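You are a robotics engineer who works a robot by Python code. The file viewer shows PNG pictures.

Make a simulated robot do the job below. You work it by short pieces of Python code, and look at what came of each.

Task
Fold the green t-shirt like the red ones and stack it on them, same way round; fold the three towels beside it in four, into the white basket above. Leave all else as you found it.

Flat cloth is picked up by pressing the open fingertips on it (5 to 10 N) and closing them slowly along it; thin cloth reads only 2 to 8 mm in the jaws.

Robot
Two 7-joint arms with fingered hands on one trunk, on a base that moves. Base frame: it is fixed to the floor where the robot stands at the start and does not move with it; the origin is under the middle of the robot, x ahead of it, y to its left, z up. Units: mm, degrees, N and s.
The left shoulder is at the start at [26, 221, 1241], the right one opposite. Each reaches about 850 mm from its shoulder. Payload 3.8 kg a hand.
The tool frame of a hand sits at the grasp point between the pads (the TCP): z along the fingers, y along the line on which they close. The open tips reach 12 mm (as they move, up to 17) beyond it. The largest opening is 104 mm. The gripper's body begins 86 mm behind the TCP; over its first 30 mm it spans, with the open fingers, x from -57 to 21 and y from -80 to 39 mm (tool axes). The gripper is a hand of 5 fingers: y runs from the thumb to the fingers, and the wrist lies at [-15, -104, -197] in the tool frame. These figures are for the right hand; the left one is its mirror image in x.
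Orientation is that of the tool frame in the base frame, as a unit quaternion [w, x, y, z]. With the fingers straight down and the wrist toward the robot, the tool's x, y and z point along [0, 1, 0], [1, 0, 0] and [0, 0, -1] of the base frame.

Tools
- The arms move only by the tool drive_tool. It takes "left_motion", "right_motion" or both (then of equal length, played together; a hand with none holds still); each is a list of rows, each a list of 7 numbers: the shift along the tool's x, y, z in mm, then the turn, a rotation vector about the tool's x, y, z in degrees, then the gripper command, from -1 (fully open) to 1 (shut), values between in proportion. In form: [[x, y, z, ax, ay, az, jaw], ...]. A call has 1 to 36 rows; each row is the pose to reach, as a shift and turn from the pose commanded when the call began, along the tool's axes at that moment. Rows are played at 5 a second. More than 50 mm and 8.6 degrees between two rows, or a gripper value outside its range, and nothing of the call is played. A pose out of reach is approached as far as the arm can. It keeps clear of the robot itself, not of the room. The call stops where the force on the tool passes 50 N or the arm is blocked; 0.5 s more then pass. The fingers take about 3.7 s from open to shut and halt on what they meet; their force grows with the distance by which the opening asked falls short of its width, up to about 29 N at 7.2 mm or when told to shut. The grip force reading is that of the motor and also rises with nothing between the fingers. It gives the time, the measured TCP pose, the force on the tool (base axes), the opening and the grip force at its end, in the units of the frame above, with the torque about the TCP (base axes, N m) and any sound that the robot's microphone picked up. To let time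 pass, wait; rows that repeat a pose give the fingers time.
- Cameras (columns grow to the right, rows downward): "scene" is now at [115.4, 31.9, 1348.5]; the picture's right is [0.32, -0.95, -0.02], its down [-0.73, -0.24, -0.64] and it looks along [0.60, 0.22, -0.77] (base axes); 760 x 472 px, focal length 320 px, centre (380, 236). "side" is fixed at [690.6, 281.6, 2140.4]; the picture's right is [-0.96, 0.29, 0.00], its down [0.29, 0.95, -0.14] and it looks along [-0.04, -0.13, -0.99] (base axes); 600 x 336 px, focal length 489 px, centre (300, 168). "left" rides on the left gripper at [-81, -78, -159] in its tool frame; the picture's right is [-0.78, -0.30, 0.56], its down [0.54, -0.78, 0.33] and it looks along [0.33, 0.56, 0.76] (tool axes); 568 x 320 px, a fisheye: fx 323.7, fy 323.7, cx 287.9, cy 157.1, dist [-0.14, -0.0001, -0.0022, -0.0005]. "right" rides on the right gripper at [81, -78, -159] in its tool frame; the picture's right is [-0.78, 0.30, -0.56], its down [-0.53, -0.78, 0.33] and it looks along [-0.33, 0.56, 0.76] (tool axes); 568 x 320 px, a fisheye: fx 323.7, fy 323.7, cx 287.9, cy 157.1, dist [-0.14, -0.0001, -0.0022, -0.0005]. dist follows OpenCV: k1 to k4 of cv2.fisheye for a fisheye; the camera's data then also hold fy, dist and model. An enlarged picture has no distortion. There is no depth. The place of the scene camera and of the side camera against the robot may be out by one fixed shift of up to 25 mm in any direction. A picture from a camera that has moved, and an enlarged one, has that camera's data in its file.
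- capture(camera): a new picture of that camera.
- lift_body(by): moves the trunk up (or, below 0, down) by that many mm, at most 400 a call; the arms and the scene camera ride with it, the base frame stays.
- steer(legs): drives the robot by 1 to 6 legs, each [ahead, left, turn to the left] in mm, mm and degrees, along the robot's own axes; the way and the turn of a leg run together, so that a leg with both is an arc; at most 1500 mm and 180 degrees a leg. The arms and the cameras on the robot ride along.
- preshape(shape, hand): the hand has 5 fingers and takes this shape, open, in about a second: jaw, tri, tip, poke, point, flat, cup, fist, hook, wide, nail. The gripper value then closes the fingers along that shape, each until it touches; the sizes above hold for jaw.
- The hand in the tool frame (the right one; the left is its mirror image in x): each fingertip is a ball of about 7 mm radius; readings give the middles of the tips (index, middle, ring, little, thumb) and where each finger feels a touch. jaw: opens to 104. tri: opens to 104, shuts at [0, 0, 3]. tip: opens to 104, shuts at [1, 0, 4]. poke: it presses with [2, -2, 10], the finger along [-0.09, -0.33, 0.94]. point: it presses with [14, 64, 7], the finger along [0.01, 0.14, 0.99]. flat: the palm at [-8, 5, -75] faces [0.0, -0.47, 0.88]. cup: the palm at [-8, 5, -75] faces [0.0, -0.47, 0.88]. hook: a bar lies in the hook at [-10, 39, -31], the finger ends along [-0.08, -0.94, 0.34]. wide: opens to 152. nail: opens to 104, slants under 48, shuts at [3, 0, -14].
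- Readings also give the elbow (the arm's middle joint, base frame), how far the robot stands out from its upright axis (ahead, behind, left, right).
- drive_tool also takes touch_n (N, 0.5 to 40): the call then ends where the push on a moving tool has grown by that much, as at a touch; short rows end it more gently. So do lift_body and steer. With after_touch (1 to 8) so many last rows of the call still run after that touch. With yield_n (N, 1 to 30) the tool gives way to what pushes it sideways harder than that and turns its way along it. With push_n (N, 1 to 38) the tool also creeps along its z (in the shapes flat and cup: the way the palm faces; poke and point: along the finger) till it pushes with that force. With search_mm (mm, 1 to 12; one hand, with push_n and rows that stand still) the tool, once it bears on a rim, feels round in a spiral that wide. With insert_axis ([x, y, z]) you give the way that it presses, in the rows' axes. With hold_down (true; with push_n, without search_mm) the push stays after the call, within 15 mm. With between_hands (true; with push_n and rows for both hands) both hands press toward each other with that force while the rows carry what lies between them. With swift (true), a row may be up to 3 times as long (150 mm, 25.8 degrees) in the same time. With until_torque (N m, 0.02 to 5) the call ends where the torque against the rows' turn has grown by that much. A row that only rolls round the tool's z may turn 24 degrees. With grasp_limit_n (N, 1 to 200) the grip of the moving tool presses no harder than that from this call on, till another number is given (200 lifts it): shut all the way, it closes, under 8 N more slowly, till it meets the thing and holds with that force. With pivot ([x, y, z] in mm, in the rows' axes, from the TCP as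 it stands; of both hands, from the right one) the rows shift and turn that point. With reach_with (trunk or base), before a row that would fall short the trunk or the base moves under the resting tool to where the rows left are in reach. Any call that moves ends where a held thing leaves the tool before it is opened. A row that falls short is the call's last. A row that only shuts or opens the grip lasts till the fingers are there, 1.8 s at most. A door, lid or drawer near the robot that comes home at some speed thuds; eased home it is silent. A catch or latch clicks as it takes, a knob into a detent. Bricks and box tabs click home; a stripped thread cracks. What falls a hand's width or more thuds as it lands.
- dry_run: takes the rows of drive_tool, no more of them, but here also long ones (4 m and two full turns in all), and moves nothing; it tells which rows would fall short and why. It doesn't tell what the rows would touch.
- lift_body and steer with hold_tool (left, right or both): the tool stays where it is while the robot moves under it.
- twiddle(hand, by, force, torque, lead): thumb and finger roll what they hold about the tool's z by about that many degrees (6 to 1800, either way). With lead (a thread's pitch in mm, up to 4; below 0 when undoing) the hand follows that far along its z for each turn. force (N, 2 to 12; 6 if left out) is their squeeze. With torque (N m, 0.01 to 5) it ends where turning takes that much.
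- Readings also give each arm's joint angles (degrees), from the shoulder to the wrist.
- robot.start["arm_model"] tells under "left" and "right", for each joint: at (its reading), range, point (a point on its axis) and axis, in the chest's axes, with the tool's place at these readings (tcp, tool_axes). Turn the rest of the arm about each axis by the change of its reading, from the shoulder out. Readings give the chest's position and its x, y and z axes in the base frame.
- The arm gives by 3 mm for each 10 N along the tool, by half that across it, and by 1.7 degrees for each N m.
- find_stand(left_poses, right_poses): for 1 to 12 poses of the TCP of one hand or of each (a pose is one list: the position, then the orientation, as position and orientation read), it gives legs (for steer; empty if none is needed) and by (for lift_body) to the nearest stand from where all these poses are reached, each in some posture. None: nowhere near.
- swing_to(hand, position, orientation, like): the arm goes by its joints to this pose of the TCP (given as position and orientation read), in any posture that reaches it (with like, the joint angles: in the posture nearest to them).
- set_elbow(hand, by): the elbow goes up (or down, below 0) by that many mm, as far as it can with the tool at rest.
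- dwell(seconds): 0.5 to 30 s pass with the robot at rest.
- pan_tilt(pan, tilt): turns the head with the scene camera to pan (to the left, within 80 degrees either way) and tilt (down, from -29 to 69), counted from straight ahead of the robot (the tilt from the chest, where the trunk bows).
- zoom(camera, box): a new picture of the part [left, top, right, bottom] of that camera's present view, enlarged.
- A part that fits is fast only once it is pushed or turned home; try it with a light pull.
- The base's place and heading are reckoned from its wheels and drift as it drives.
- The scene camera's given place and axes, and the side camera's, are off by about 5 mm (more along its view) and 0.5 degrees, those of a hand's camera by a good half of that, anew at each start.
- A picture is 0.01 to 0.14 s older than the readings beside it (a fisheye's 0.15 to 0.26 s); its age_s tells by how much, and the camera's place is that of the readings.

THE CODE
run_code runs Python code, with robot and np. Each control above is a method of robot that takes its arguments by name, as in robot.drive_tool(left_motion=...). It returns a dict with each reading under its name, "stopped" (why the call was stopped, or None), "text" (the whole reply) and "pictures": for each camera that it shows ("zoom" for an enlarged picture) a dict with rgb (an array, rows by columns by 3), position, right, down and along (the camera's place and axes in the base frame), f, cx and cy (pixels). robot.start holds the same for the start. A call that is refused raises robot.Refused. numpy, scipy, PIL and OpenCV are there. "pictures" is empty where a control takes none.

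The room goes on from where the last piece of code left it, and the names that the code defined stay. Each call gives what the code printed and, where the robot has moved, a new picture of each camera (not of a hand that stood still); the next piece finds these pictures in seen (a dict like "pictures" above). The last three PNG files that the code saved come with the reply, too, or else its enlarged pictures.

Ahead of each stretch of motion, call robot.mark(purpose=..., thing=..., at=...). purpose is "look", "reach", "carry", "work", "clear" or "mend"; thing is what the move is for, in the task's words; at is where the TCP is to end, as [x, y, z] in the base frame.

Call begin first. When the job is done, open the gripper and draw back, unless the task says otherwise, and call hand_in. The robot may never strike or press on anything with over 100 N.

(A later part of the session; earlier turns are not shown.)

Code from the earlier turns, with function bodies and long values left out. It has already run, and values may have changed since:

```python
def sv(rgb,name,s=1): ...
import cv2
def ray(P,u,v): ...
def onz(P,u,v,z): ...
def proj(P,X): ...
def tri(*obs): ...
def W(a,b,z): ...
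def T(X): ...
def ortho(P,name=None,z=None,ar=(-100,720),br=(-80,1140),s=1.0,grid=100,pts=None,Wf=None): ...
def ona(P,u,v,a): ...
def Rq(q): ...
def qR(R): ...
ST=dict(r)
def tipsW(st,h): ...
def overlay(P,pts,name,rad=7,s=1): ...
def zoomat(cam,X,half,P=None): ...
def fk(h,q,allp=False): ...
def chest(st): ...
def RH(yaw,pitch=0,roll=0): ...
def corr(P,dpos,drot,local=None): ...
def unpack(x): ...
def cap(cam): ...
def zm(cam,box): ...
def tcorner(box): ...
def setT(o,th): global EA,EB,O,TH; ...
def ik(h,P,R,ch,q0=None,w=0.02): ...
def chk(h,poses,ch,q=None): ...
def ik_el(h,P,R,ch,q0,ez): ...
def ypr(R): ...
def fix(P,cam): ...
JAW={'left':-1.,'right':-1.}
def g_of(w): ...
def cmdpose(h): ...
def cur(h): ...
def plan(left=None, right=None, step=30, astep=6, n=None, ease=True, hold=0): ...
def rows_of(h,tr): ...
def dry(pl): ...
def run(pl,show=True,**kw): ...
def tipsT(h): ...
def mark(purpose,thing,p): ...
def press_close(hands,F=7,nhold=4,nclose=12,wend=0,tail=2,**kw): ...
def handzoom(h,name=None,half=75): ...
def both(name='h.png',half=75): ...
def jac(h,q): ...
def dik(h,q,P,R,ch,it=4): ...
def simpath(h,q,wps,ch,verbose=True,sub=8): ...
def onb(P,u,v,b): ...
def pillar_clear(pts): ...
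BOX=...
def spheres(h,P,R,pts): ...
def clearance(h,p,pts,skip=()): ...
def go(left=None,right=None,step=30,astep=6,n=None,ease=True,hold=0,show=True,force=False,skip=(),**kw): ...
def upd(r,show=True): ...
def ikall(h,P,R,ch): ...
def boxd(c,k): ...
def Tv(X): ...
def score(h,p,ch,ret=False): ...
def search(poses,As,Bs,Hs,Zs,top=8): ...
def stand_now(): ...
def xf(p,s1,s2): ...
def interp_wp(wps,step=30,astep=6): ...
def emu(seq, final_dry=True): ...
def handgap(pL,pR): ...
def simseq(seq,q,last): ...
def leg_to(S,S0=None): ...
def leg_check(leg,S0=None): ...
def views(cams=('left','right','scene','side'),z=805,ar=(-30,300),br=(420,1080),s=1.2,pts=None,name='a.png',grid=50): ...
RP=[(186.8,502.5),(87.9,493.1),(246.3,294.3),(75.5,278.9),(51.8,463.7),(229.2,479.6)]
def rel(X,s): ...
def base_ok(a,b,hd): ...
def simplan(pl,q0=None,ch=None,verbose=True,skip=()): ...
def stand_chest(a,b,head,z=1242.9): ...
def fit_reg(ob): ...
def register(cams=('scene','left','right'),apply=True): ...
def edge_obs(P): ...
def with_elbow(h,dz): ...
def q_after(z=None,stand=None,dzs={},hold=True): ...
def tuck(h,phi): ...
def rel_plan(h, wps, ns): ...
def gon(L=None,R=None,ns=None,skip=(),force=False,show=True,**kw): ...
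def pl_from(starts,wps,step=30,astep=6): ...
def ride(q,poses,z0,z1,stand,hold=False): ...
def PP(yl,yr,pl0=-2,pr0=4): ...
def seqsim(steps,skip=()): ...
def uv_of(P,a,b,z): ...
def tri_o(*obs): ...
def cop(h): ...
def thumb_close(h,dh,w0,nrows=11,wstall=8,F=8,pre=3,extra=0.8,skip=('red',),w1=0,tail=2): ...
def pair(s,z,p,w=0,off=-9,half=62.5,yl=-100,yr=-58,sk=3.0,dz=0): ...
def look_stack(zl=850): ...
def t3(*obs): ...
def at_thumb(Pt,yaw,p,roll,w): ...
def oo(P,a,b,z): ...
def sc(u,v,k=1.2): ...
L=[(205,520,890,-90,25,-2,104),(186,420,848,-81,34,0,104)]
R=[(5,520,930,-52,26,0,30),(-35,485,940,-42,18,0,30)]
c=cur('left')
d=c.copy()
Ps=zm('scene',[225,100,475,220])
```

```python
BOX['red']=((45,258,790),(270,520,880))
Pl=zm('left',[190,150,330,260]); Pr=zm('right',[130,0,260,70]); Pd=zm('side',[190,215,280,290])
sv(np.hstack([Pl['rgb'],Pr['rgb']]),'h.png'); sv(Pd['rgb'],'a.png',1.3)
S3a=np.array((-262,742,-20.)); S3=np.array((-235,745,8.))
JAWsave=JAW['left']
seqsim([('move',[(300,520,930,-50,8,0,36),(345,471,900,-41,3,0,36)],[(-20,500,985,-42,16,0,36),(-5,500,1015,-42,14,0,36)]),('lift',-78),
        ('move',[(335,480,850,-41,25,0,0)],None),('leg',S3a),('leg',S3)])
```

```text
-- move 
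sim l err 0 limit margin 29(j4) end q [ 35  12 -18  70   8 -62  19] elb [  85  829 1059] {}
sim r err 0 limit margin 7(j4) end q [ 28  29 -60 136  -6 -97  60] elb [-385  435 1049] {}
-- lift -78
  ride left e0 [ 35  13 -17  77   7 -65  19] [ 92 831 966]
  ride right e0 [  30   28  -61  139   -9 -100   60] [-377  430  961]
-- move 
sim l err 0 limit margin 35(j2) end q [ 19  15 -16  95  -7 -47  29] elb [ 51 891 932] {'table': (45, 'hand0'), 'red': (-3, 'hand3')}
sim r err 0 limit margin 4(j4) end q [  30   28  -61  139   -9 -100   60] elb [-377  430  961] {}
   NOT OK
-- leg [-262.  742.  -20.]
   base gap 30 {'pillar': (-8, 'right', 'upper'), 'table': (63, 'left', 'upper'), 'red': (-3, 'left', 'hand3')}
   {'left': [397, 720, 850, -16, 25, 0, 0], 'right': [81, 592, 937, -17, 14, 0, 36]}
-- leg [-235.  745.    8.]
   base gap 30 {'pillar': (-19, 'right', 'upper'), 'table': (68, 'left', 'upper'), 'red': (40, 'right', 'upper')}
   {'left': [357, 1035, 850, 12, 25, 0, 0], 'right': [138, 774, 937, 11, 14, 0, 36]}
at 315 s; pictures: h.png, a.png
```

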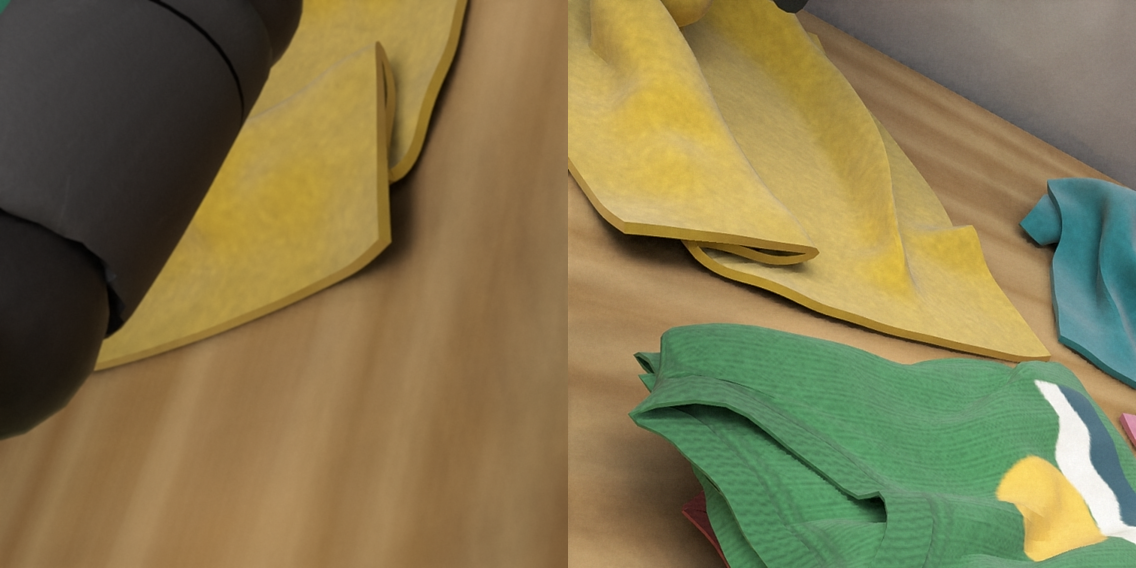

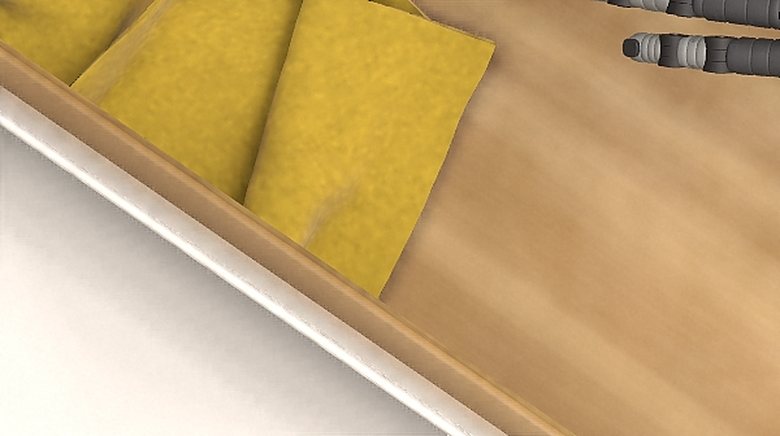

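```python
print(t3((Pl,381,238),(Pr,57,224),(Pd,494/1.3,45/1.3)))
print(t3((Pl,378,42),(Pr,245,247)))
seqsim([('move',[(290,530,930,-50,12,0,36),(345,471,900,-45,20,0,36)],[(0,510,985,-42,16,0,36),(30,520,1010,-42,14,0,36)]),('lift',-78),('elbow','right',-50),
        ('move',[(335,485,865,-45,20,0,0)],None),('leg',S3a),('leg',S3)])
```

```text
(array([337.6, 483.9, 816. ]), array([9.6, 6.4, 3.8]))
(array([399.5, 376. , 794.5]), array([4.6, 4.6]))
-- move 
sim l err 0 limit margin 29(j4) end q [ 23  13 -15  81   2 -44  18] elb [  55  871 1027] {'red': (50, 'hand3')}
sim r err 0 limit margin 9(j4) end q [ 30  21 -62 129  -9 -98  60] elb [-347  453 1040] {}
-- lift -78
  ride left e0 [ 23  14 -14  87   2 -46  19] [ 59 873 938]
  ride right e0 [  32   20  -63  132  -12 -101   59] [-339  448  953]
-- elbow right
   right 0 [  4.   1. -47. 132. -32. -89.  32.] [-359.   600.7  907.2]
-- move 
sim l err 0 limit margin 36(j2) end q [ 22  16 -13  96   4 -54  18] elb [ 61 886 937] {'table': (48, 'hand3'), 'red': (1, 'hand3')}
sim r err 0 limit margin 12(j4) end q [  4   1 -47 132 -32 -89  32] elb [-359  601  907] {}
   NOT OK
-- leg [-262.  742.  -20.]
   base gap 30 {'table': (69, 'left', 'upper'), 'red': (18, 'left', 'hand3')}
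   {'left': [395, 724, 865, -20, 20, 0, 0], 'right': [104, 625, 932, -17, 14, 0, 36]}
-- leg [-235.  745.    8.]
   base gap 30 {}
   {'left': [353, 1038, 865, 8, 20, 0, 0], 'right': [143, 814, 932, 11, 14, 0, 36]}
at 315 s; pictures: none, as the robot has not moved
```

```python
BOX['red']=((45,258,790),(270,400,882)); BOX['red2']=((45,400,790),(238,520,878))
mark('reach','yellow towel',(338,479,845))
upd(robot.preshape(shape='jaw',hand='left'),False); JAW['left']=-1.0
r=go([(285,535,935,-52,12,0,70),(333,484,928,-43,6,0,36)],[(0,510,985,-42,16,0,36),(30,520,1010,-42,14,0,36)],step=14,show=False)
upd(robot.lift_body(by=-78),False)
upd(robot.set_elbow(hand='right',by=-42))
Pl=cap('left'); o1=ortho(Pl,None,z=812,ar=(280,440),br=(380,560),s=4,grid=25,pts=[p[:2] for p in tipsT('left')])
o2=ortho(zm('scene',[230,120,400,260]),None,z=812,ar=(280,440),br=(380,560),s=4,grid=25)
sv(np.hstack([o1,o2]),'a.png'); sv(handzoom('left',half=90)['rgb'],'h.png',1.3); print(tipsT('left'))
```

```text
sim l err 0 limit margin 30(j4) end q [ 31  14 -16  81   9 -65  17] elb [  78  852 1047] {}
sim r err 0 limit margin 10(j4) end q [ 31  20 -62 128  -9 -98  60] elb [-348  455 1039] {}
dry: 13 rows; every row is in reach
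t 321.3 stopped: None
  l T [333.4 484.2 849.7] ypr [-43.    5.9  -0.1] F [-0.5  0.2  0.3] w 35.4 g 0.0 q [ 31  12 -12  86   7 -68  15] elb [ 73 844 954]
  r T [ 30.3 520.  931.9] ypr [-42.2  14.   -0.2] F [ 0.   0.4 -0.2] w 36.2 g 0.0 q [ 12   6 -50 131 -27 -93  39] elb [-356  558  911]
   ['right hand out of reach, approached as far as the arm can: row 1']
[[347.5 463.1 848.6]
 [359.2 474.3 849.4]
 [369.8 487.4 851.5]
 [381.7 496.5 865.2]
 [314.2 502.4 844.1]]
at 321 s; pictures: scene, right, left, side, a.png, h.png
```

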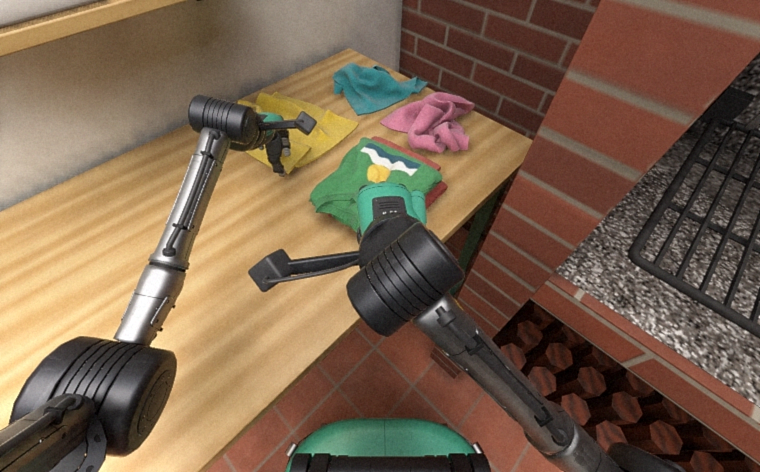

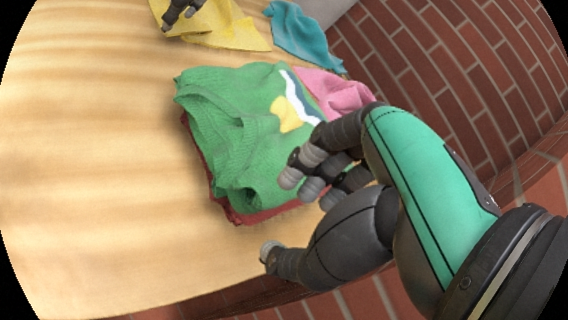

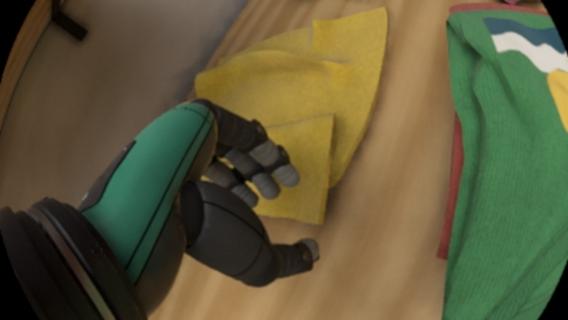

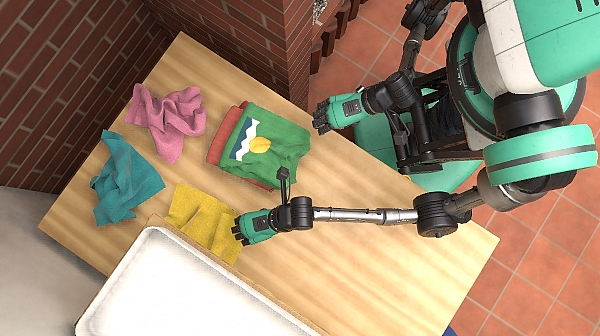

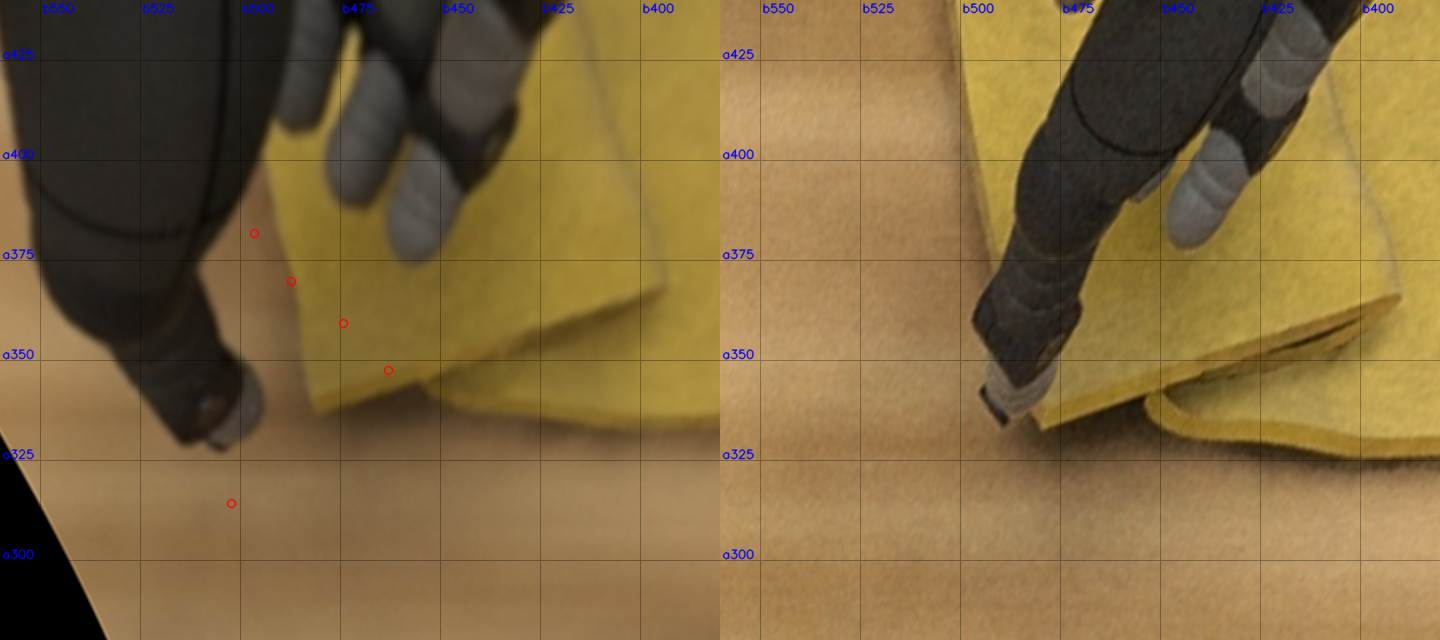

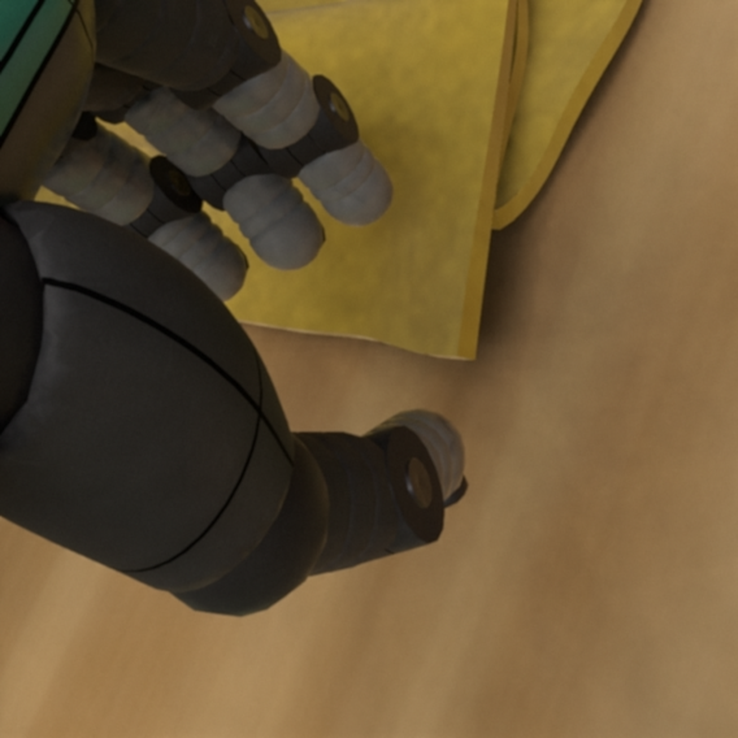

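```python
mark('reach','yellow towel',(342,475,815))
r=go([(340,477,832,-34,7,0,26),(342,475.5,819,-30,7,0,24)],None,step=9,astep=5,show=False)
mark('work','yellow towel',(342,475,812))
r=press_close(['left'],F=4,nhold=4,nclose=6,tail=1)
mark('carry','yellow towel',(335,500,862))
r=go([(338,484,838,-36,14,0,0),(333,505,862,-45,20,0,0)],None,step=14)
sv(handzoom('left',half=110)['rgb'],'h.png',1.3)
sv(zm('scene',[200,60,400,220])['rgb'],'a.png',1.2)
```

```text
sim l err 0 limit margin 30(j2) end q [ 31   7 -13  79  -8 -65  29] elb [ 57 823 952] {'table': (44, 'hand0'), 'red2': (29, 'hand3')}
dry: 6 rows; every row is in reach
t 327.3 stopped: stopped in row 11 (left hand): the held thing left the tool; the commanded pose is now the measured one
  l T [341.8 475.3 811.9] ypr [-30.1   7.1   0.2] F [0.  1.3 6.1] w 0.0 g 0.0 q [ 33  12 -20  78  -4 -64  35] elb [ 76 835 958]
  r T [ 29.3 520.7 932.3] ypr [-42.2  14.1  -0.2] F [-0.1 -0.  -0.3] w 36.2 g 0.1 q [ 12   6 -50 131 -27 -93  39] elb [-356  558  911]
   ['stopped in row 11 (left hand): the held thing left the tool; the commanded pose is now the measured one']
sim l err 0 limit margin 35(j2) end q [ 21  25 -17  98   7 -52  25] elb [ 79 921 949] {'table': (42, 'hand0'), 'red2': (25, 'hand3')}
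dry: 6 rows; every row is in reach
t 329.3 stopped: None
  l T [333.5 505.2 860.9] ypr [-44.9  19.6   0.2] F [-0.3  0.6  0.5] w 0.0 g 3.1 q [ 21  25 -17  98   7 -53  25] elb [ 81 920 949]
  r T [ 30.2 520.  931.6] ypr [-42.2  14.   -0.2] F [-0.1 -0.2 -0.2] w 36.2 g 0.2 q [ 12   6 -50 131 -27 -93  39] elb [-356  558  911]
Traceback (most recent call last):
  File "code170", line 7, in <module>
    sv(handzoom('left',half=110)['rgb'],'h.png',1.3)
       ~~~~~~~~^^^^^^^^^^^^^^^^^
  File "code21", line 16, in handzoom
    z=zm(h,[u-half,v-half,u+half,v+half])
  File "code14", line 5, in zm
    def zm(cam,box): return fix(robot.zoom(camera=cam,box=[float(x) for x in box])['pictures']['zoom'],cam)
                                ~~~~~~~~~~^^^^^^^^^^^^^^^^^^^^^^^^^^^^^^^^^^^^^^^^
Refused: 326.5556391927802 is not a number from 0 to 320
at 329 s; pictures: scene, left, side
```

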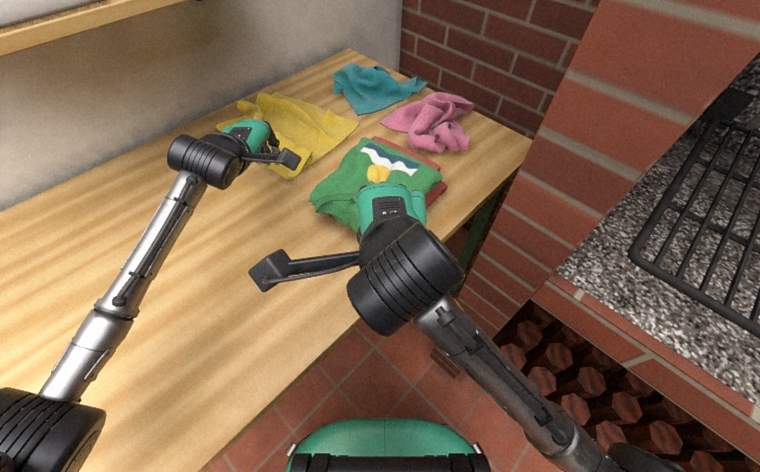

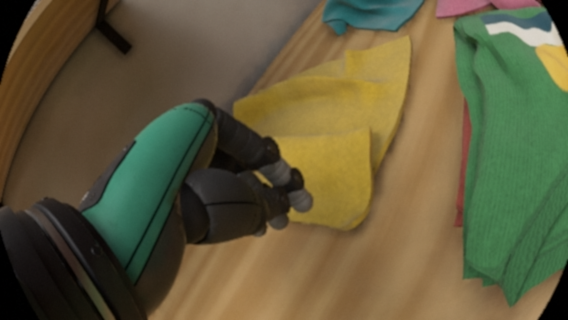

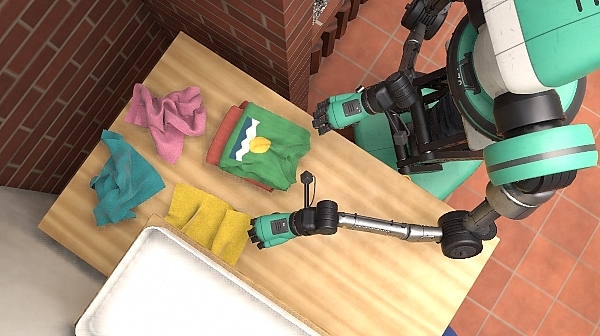

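```python
print(ST['left_fingertips'])
sv(zm('left',[260,110,420,270])['rgb'],'h.png',1.3)
o1=ortho(cap('left'),None,z=808,ar=(280,440),br=(380,560),s=4,grid=25)
o2=ortho(zm('side',[190,190,290,270]),None,z=808,ar=(280,440),br=(380,560),s=4,grid=25)
sv(np.hstack([o1,o2]),'a.png')
sv(zm('right',[140,0,240,70])['rgb'],'b.png',1.2)
```

```text
[[-8.5, 3.3, 3.1], [12.0, 1.9, 3.0], [26.8, 3.0, 0.1], [43.0, 5.8, -12.2], [1.3, 11.4, -2.2]]
at 329 s; pictures: h.png, a.png, b.png
```

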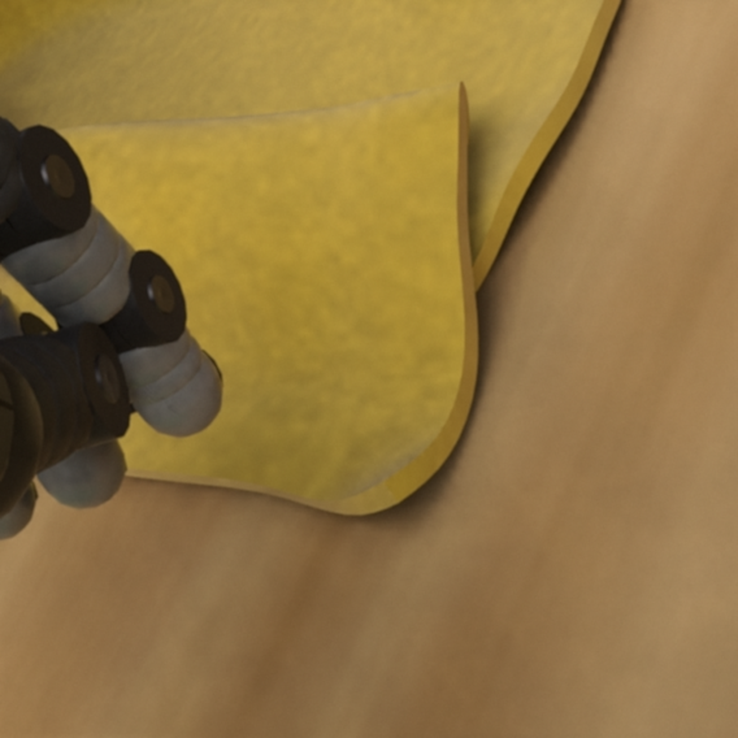

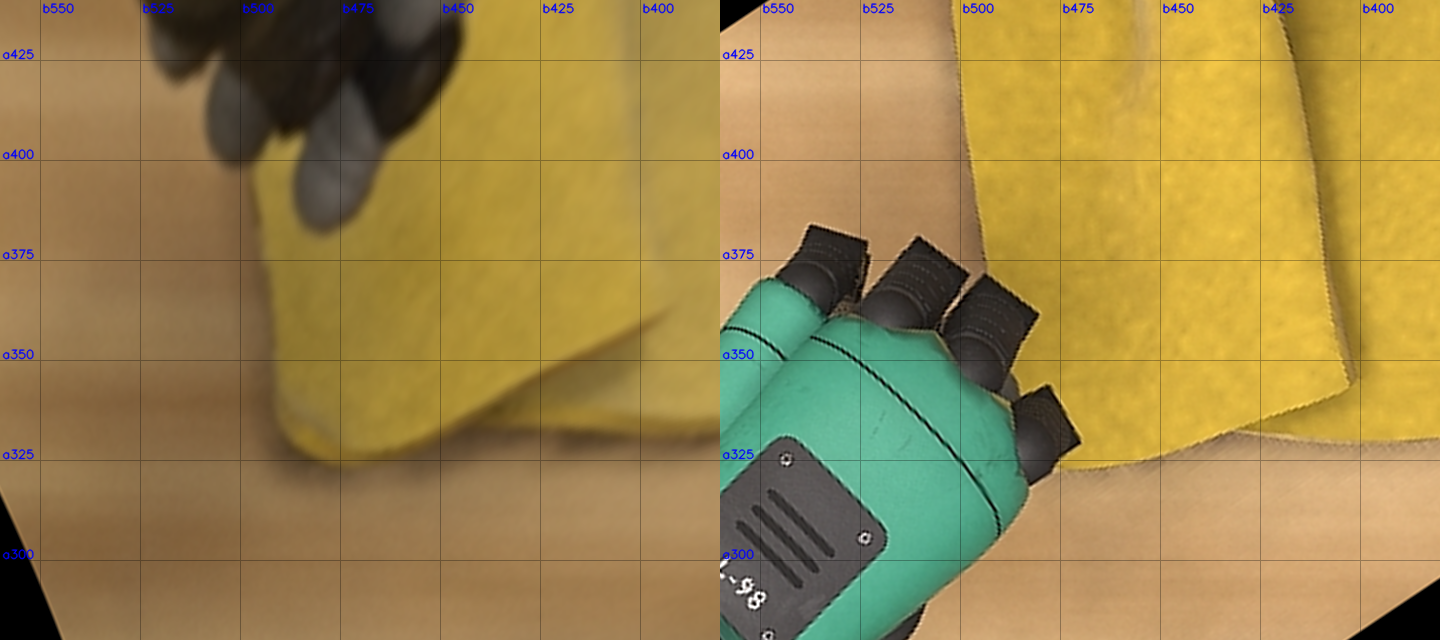

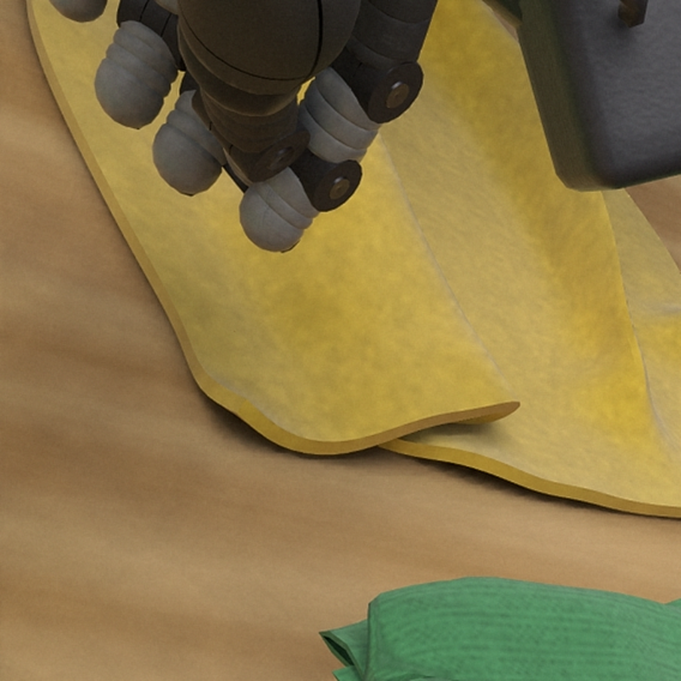

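```python
mark('mend','yellow towel',(336,477,815))
r=gon([(334,487,850,-40,8,0,36),(336,477.5,819,-38,4,0,36)],None,[8,3],show=False)
print(tipsT('left')); sv(handzoom('left',half=75)['rgb'],'b.png')
r=press_close(['left'],F=6,nhold=4,nclose=8,tail=1,grasp_limit_n=14)
print(ST['left_fingertips']); sv(handzoom('left',half=75)['rgb'],'h.png')
```

```text
sim l err 0 limit margin 39(j2) end q [ 34  16 -21  80   7 -65  27] elb [ 92 846 965] {'table': (42, 'hand0'), 'red2': (31, 'hand3')}
dry: 11 rows; every row is in reach
[[351.7 456.7 817. ]
 [362.3 470.6 817.3]
 [372.2 483.3 820.7]
 [384.  494.6 833. ]
 [315.5 493.2 815.2]]
t 335.9 stopped: None
  l T [337.4 475.8 812.5] ypr [-37.9   4.7  -0.2] F [1.8 0.7 7.2] w 8.6 g 14.0 q [ 34  16 -21  79   6 -63  27] elb [ 89 845 964]
  r T [ 29.7 520.4 932.1] ypr [-42.2  14.1  -0.2] F [-0.2  0.1 -0.1] w 36.2 g 0.1 q [ 12   6 -50 131 -27 -93  39] elb [-356  558  911]
[[-6.5, 10.5, 2.9], [10.8, 9.8, 2.8], [26.8, 6.3, -0.5], [43.3, 8.6, -12.0], [-2.6, -3.4, -0.4]]
at 336 s; pictures: scene, left, side, b.png, h.png
```

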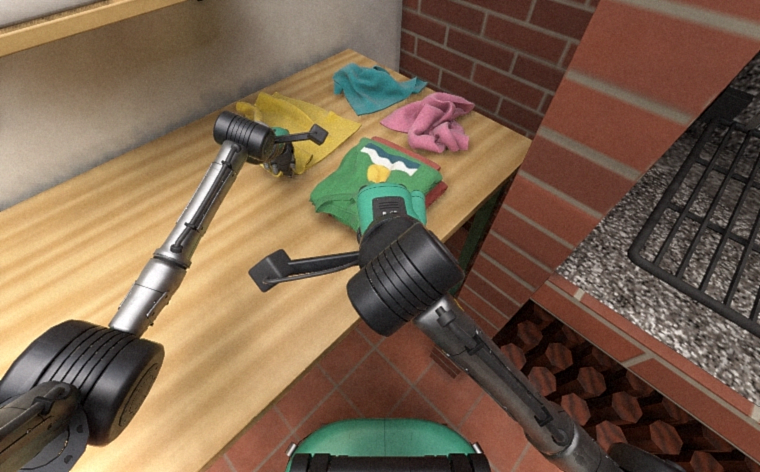

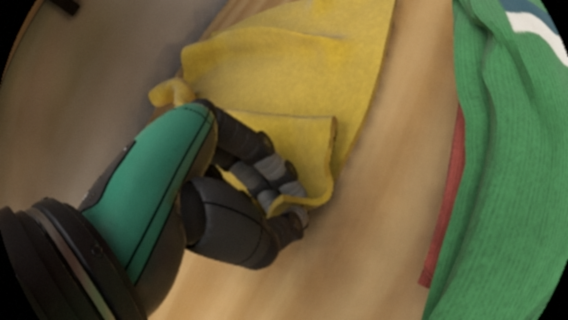

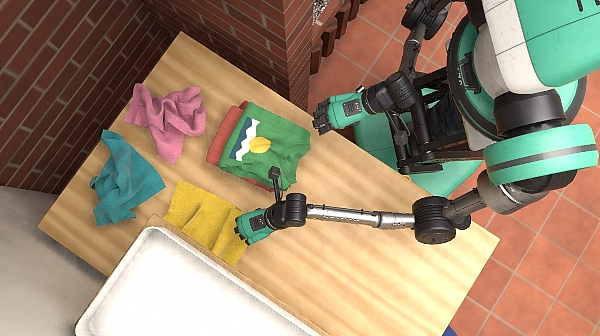

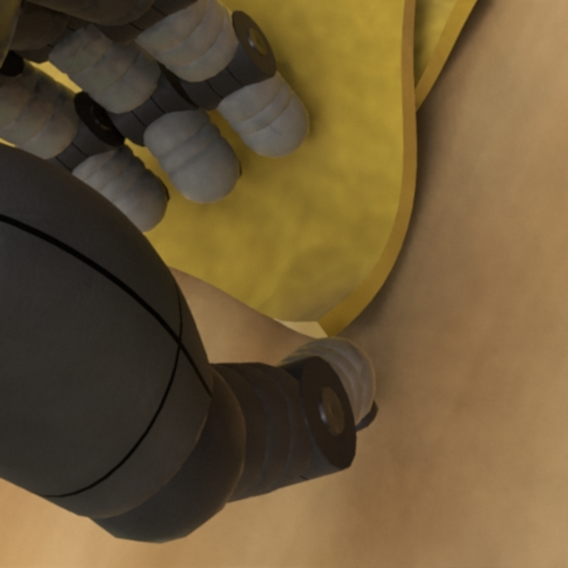

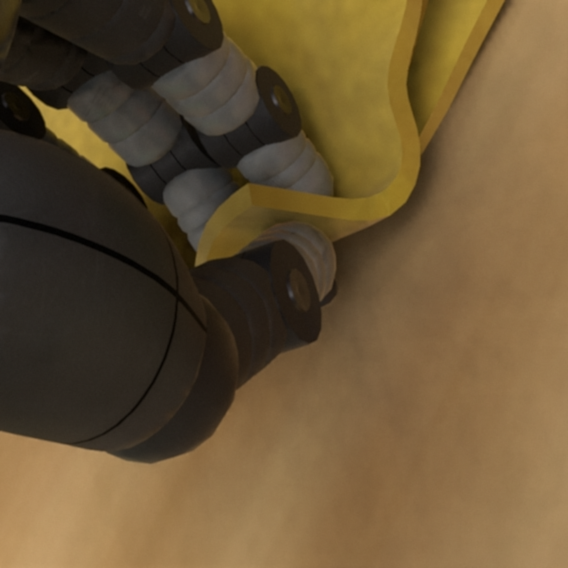

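```python
mark('carry','yellow towel',(330,1020,862))
r=go([(332,486,838,-40,12,0,0),(312,525,865,-48,22,0,0)],None,step=14)
assert not r['stopped']
S3a=np.array((-262,742,-20.)); S3=np.array((-238,745,6.))
l1=leg_to(S3a); l2=leg_to(S3,tuple(S3a))
ok=leg_check(l1) and leg_check(l2,tuple(S3a)); print(ok,ST['left_width'],ST['left_fingertips'])
print(xf(cur('left'),np.array(stand_now()),S3))
```

```text
sim l err 0 limit margin 38(j4) end q [ 15  29 -16 106   9 -50  25] elb [ 71 955 948] {'table': (41, 'hand0'), 'red2': (26, 'hand3')}
dry: 8 rows; every row is in reach
t 338.1 stopped: None
  l T [311.5 525.8 863.7] ypr [-48.2  21.3   0.2] F [0.3 0.7 0.2] w 7.8 g 14.2 q [ 15  28 -16 106  10 -51  24] elb [ 72 954 947]
  r T [ 30.1 520.1 931.9] ypr [-42.2  14.   -0.2] F [-0.3  0.1 -0.1] w 36.2 g 0.0 q [ 12   6 -50 131 -27 -93  39] elb [-356  558  911]
leg [ 12.5 -40.3  25.4] ends [-262.  742.  -20.] base gap 30 {'table': (79, 'left', 'upper'), 'red2': (59, 'left', 'hand3')}
leg [23.7  6.  26. ] ends [-238.  745.    6.] base gap 30 {'table': (86, 'left', 'upper')}
True 7.8 [[-5.7, 11.1, 3.5], [10.8, 9.8, 2.8], [26.9, 5.1, -0.6], [42.5, 6.8, -12.0], [-0.8, -4.5, 0.3]]
[ 313.5 1024.1  863.7    3.2   21.3    0.2    0. ]
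at 338 s; pictures: scene, left, side
```

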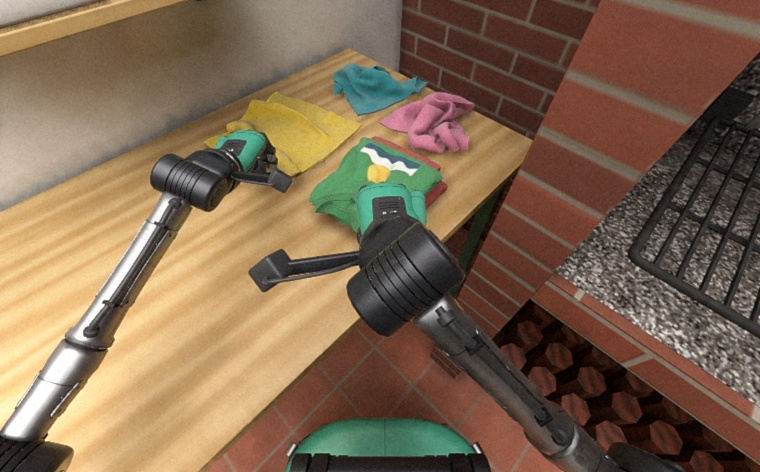

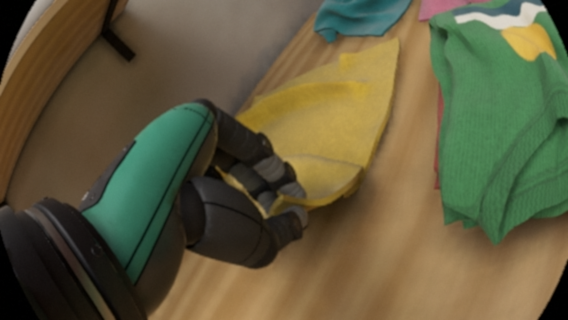

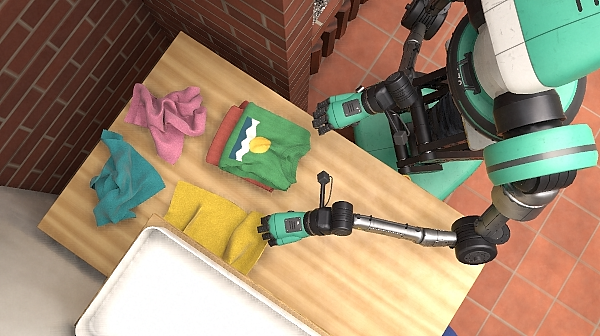

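```python
r=go([(345,545,858,-46,22,0,0)],None,step=20,show=False)
ok=leg_check(l1) and leg_check(l2,tuple(S3a)); assert ok
r=upd(robot.steer(legs=[l1,l2]))
x=register(apply=False)
print(stand_now(),cur('left'),cur('right'))
ortho(cap('scene'),'a.png',z=803,ar=(-30,700),br=(200,1120),s=1.2,grid=100)
```

```text
sim l err 0 limit margin 38(j4) end q [ 14  31 -13 102  12 -47  24] elb [ 79 963 953] {'red2': (57, 'hand3')}
dry: 4 rows; every row is in reach
leg [ 12.5 -40.3  25.4] ends [-262.  742.  -20.] base gap 30 {'table': (81, 'left', 'hand3'), 'red2': (81, 'right', 'hand0')}
leg [23.7  6.  26. ] ends [-238.  745.    6.] base gap 30 {'table': (81, 'left', 'hand3')}
t 342.5 stopped: None
  l T [ 314.4 1071.6  857.4] ypr [ 5.6 22.4 -0.4] F [-0.6  0.1  0.4] w 7.6 g 13.7 q [ 14  31 -13 102  12 -46  24] elb [-180 1120  953]
  r T [139.7 808.1 931.7] ypr [ 9.8 14.  -0.2] F [-0.2  0.1 -0.3] w 36.2 g 0.0 q [ 12   6 -50 131 -27 -93  39] elb [-129  527  911]
scene n [46, 20, 4, 1] da,db,dth [-0.7, 8.42, 0.87] res 0.2
left n [0, 10, 0, 0] da,db,dth [0.0, 7.79, 1.04] res 7.1
right n [0, 17, 0, 0] da,db,dth [0.0, 6.88, 0.36] res 0.2
all [-0.71, 7.83, 0.88] 0.3487277072596209
(np.float64(-245.69154271851238), np.float64(746.1418854746479), np.float64(6.632070279086172)) [ 314.4 1071.6  857.4    5.6   22.4   -0.4    0. ] [139.7 808.1 931.7   9.8  14.   -0.2  36. ]
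at 343 s; pictures: scene, right, left, side, a.png
```

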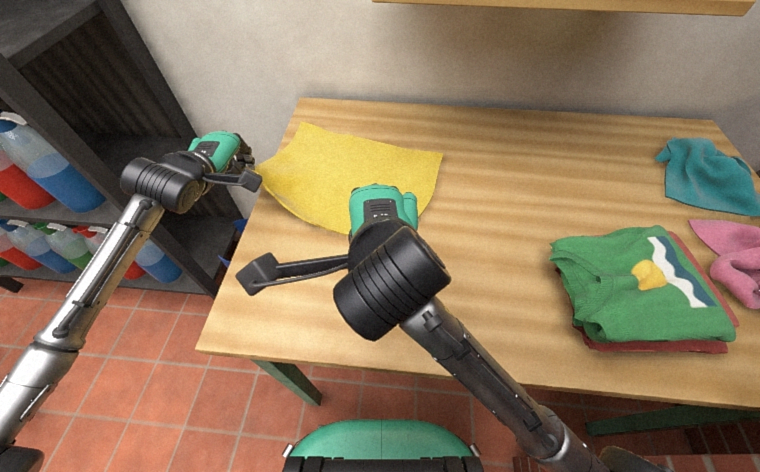

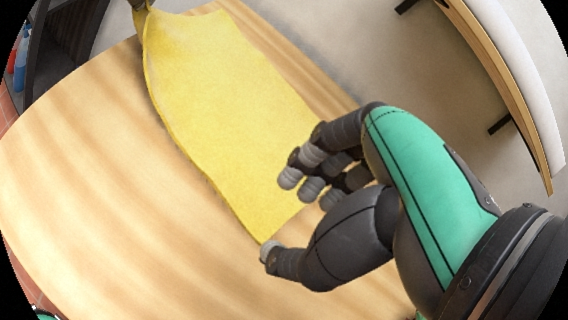

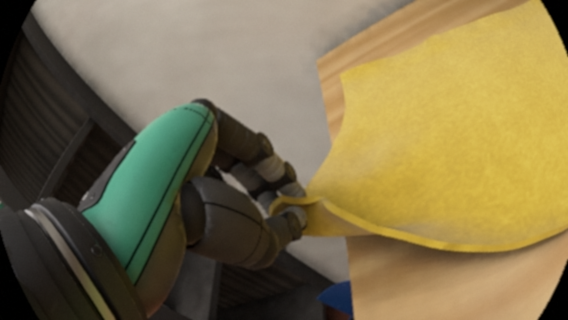

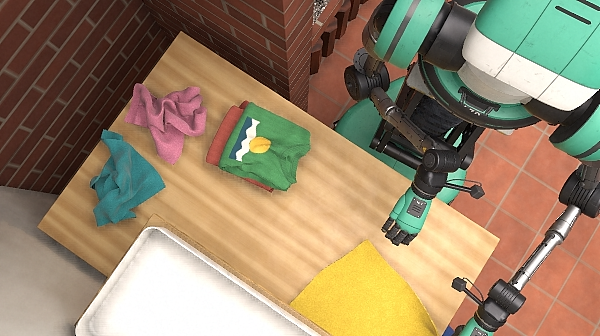

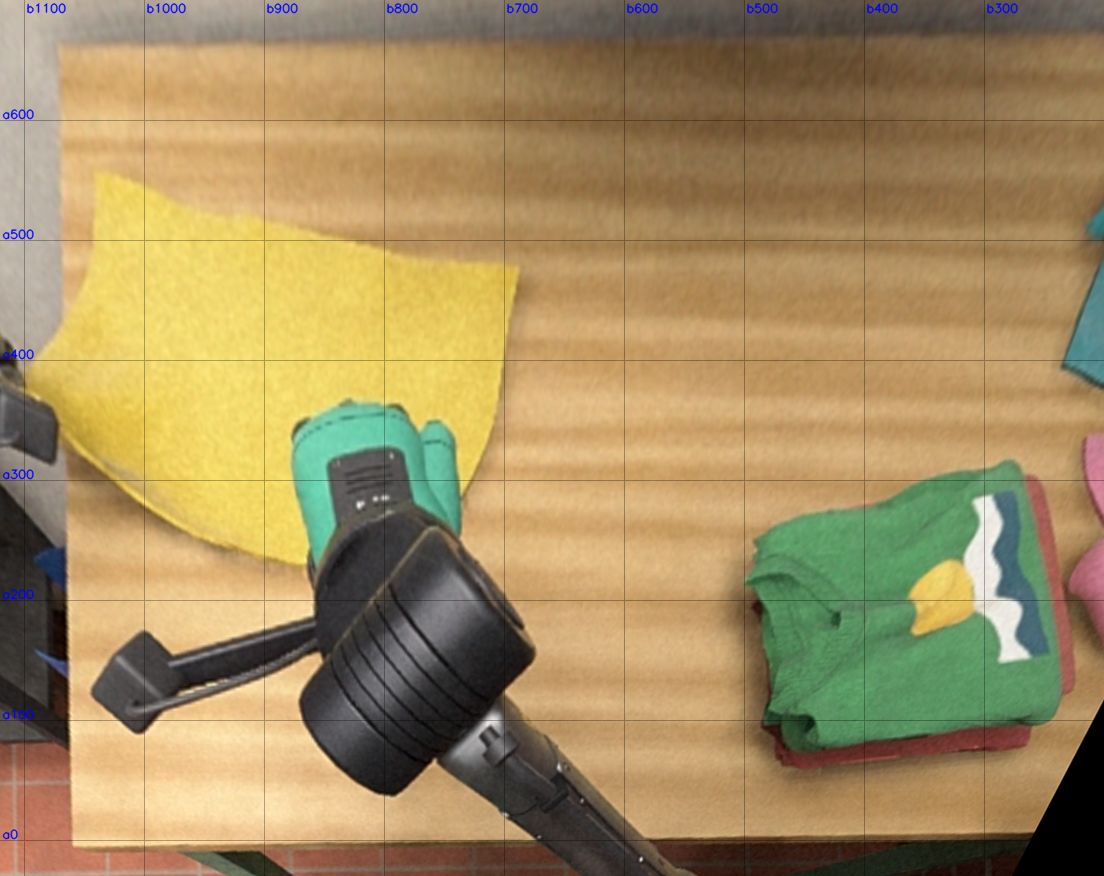

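```python
x=register()
print(stand_now(),cur('left'),cur('right'))
views(('left','right','scene','side'),z=804,ar=(150,620),br=(620,1120),s=1.25,name='a.png')
```

```text
scene n [46, 22, 4, 3] da,db,dth [-0.63, 8.34, 0.86] res 0.2
left n [0, 10, 0, 0] da,db,dth [0.0, 7.8, 1.04] res 6.8
right n [0, 17, 0, 0] da,db,dth [0.0, 6.85, 0.35] res 0.3
all [-0.66, 7.8, 0.87] 0.3651488046386331
(np.float64(-245.91470767069094), np.float64(745.0847629631127), np.float64(5.764754782547982)) [ 319.1 1062.1  857.4    4.8   22.4   -0.4    0. ] [140.3 801.2 931.7   9.   14.   -0.2  36. ]
at 343 s; pictures: a.png
```

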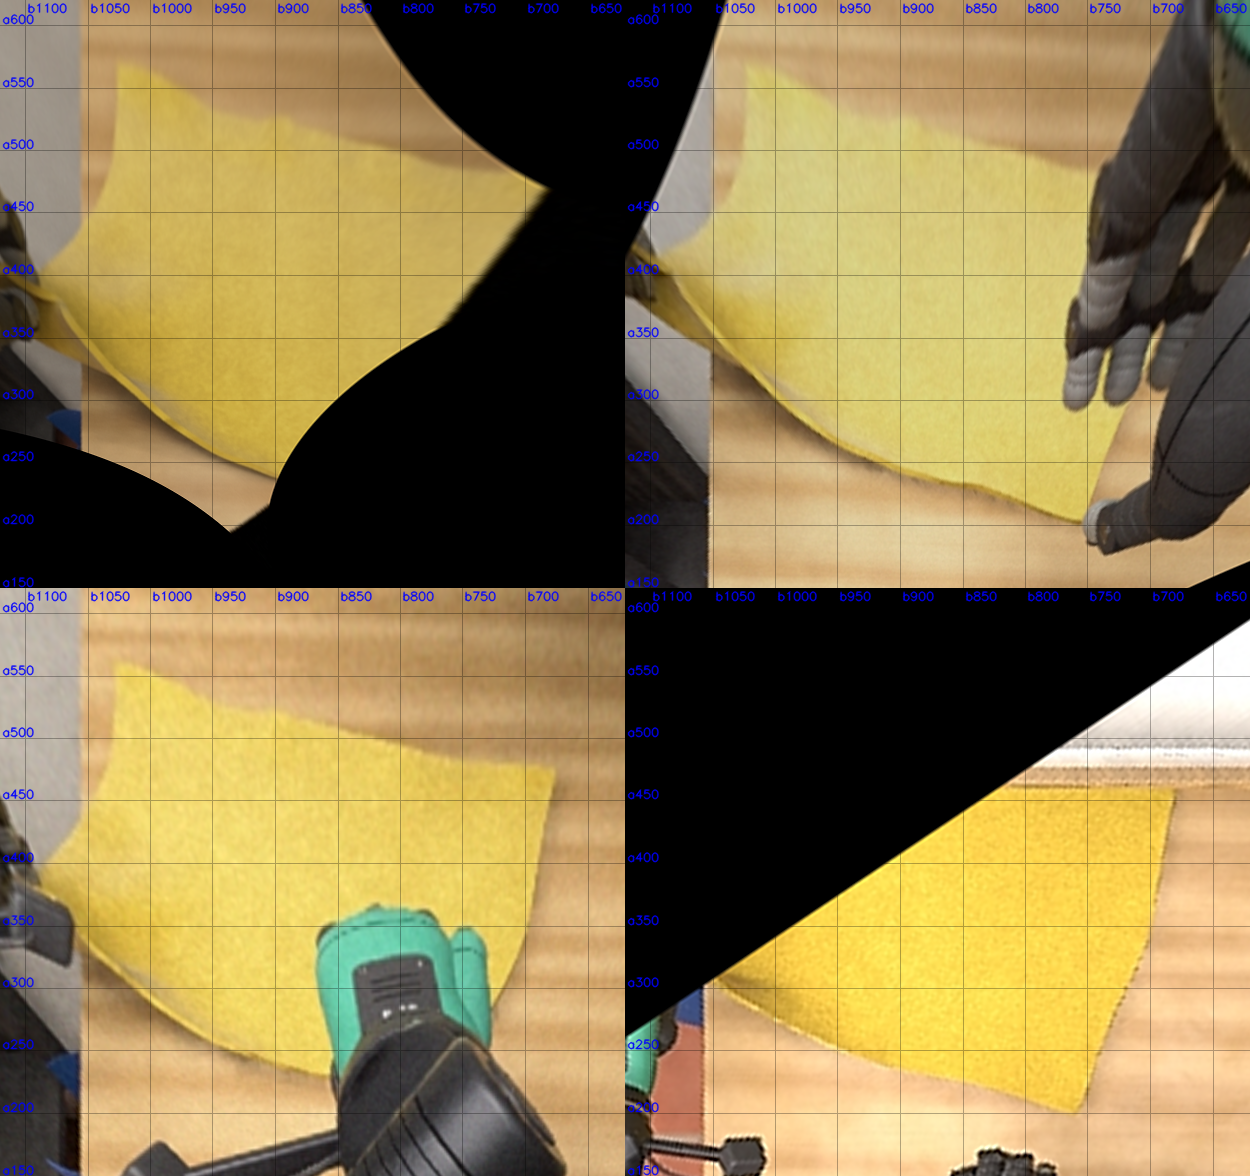

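```python
def corner_pose(h,tip,yaw,z,bite=38,w=36,pitch=4):
    f=np.array([np.cos(np.radians(yaw)),np.sin(np.radians(yaw))]); xh=np.array([-f[1],f[0]])
    c=np.array(tip)+f*(bite-(w+14)/2)+xh*(2.5 if h=='right' else -2.5)
    return (c[0],c[1],z,yaw,pitch,0,w)
p=corner_pose('right',(200,758),26,821); print(p)
mark('reach','yellow towel',p[:3])
r=go(None,[(190,772,880,20,8,0,36),(p[0]-1,p[1],845,26,4,0,36),p],step=22)
o1=ortho(handzoom('right',half=85),None,z=804,ar=(160,270),br=(710,820),s=5,grid=25,pts=[q[:2] for q in tipsT('right')]); sv(np.hstack([o1,cv2.resize(handzoom('right',half=75)['rgb'],(550,550))]),'h.png')
```

```text
(np.float64(210.58839473491648), np.float64(765.9458100240058), 821, 26, 4, 0, 36)
sim r err 0 limit margin 13(j4) end q [ 15  16 -36 113   5 -72  22] elb [-109  472  922] {'table': (44, 'hand0'), 'red2': (69, 'fore')}
dry: 8 rows; every row is in reach
t 345.1 stopped: None
  l T [ 319.2 1061.6  857.5] ypr [ 4.8 22.4 -0.4] F [-0.4  0.2  0.2] w 7.6 g 14.0 q [ 14  31 -13 102  12 -46  24] elb [-174 1117  953]
  r T [210.4 766.6 821.5] ypr [25.7  3.9  0. ] F [-0.2  0.1 -0.3] w 36.2 g 0.1 q [ 17  18 -39 113   6 -72  25] elb [-99 463 927]
at 345 s; pictures: scene, right, side, h.png
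```

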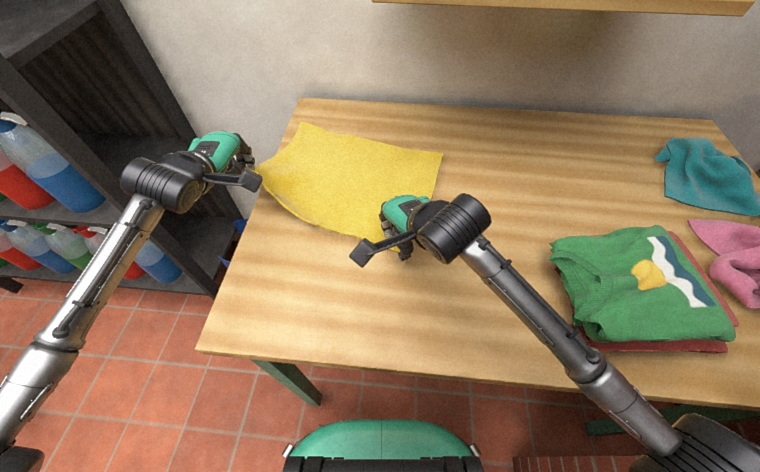

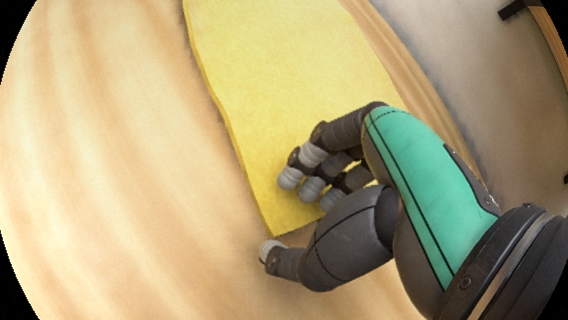

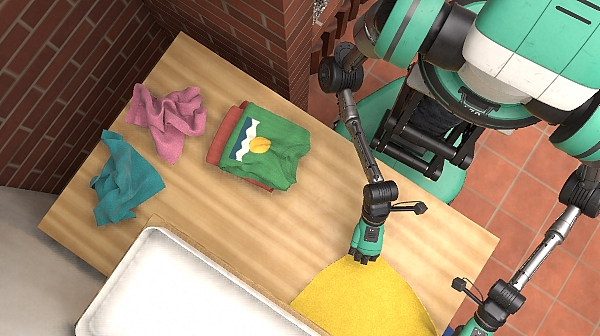

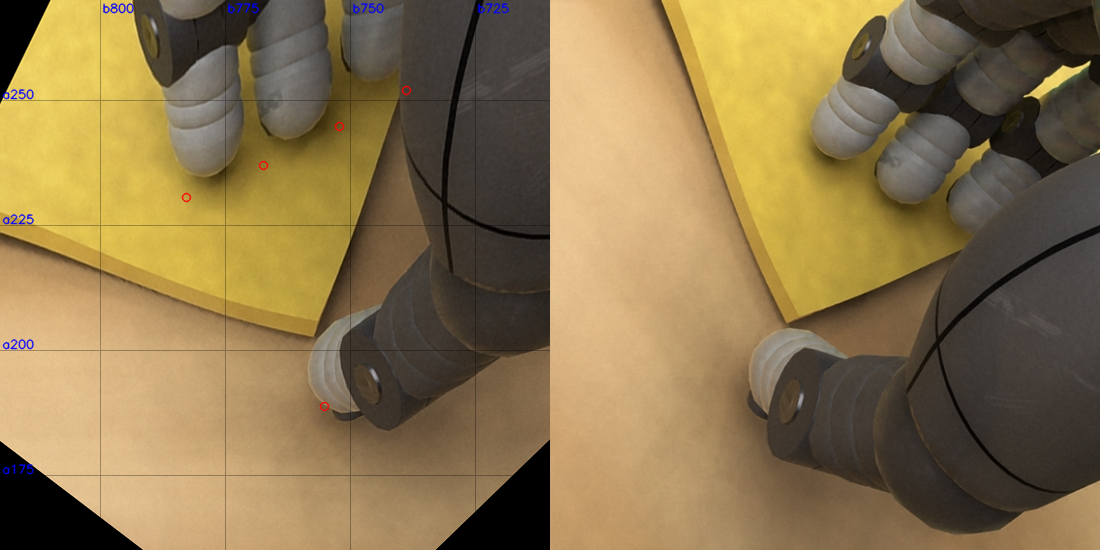

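```python
def pinch(h,tgt=None,F=6,nhold=4,nclose=8,lim=14):
    c=cur(h); t=c.copy() if tgt is None else np.array(tgt,float)
    tr=[c+(t-c)*min(1,(i+1)/2) for i in range(nhold)]
    for i in range(nclose+1):
        p=t.copy(); p[6]=t[6]*max(0,1-(i+1)/nclose); tr.append(p)
    r=run({h:np.array(tr)},push_n=F,grasp_limit_n=lim)
    print(ST[h+'_fingertips']); return r
mark('work','yellow towel',(213,766,814))
r=pinch('right',(213,766,818,26,4,0,36))
sv(handzoom('right',half=75)['rgb'],'h.png')
```

```text
t 349.4 stopped: None
  l T [ 319.  1061.6  857.7] ypr [ 4.8 22.4 -0.4] F [-0.5 -0.1  0.1] w 7.6 g 14.0 q [ 14  31 -13 102  12 -46  24] elb [-174 1117  953]
  r T [214.6 767.3 815. ] ypr [26.2  4.6  0. ] F [0.8 0.9 5.9] w 10.3 g 14.1 q [ 17  18 -39 112   6 -70  24] elb [-100  462  927]
[[6.1, 10.6, 3.1], [-11.7, 9.9, 2.2], [-27.0, 8.0, 0.6], [-43.3, 9.3, -11.4], [1.7, -3.3, 0.3]]
at 349 s; pictures: scene, right, side, h.png
```

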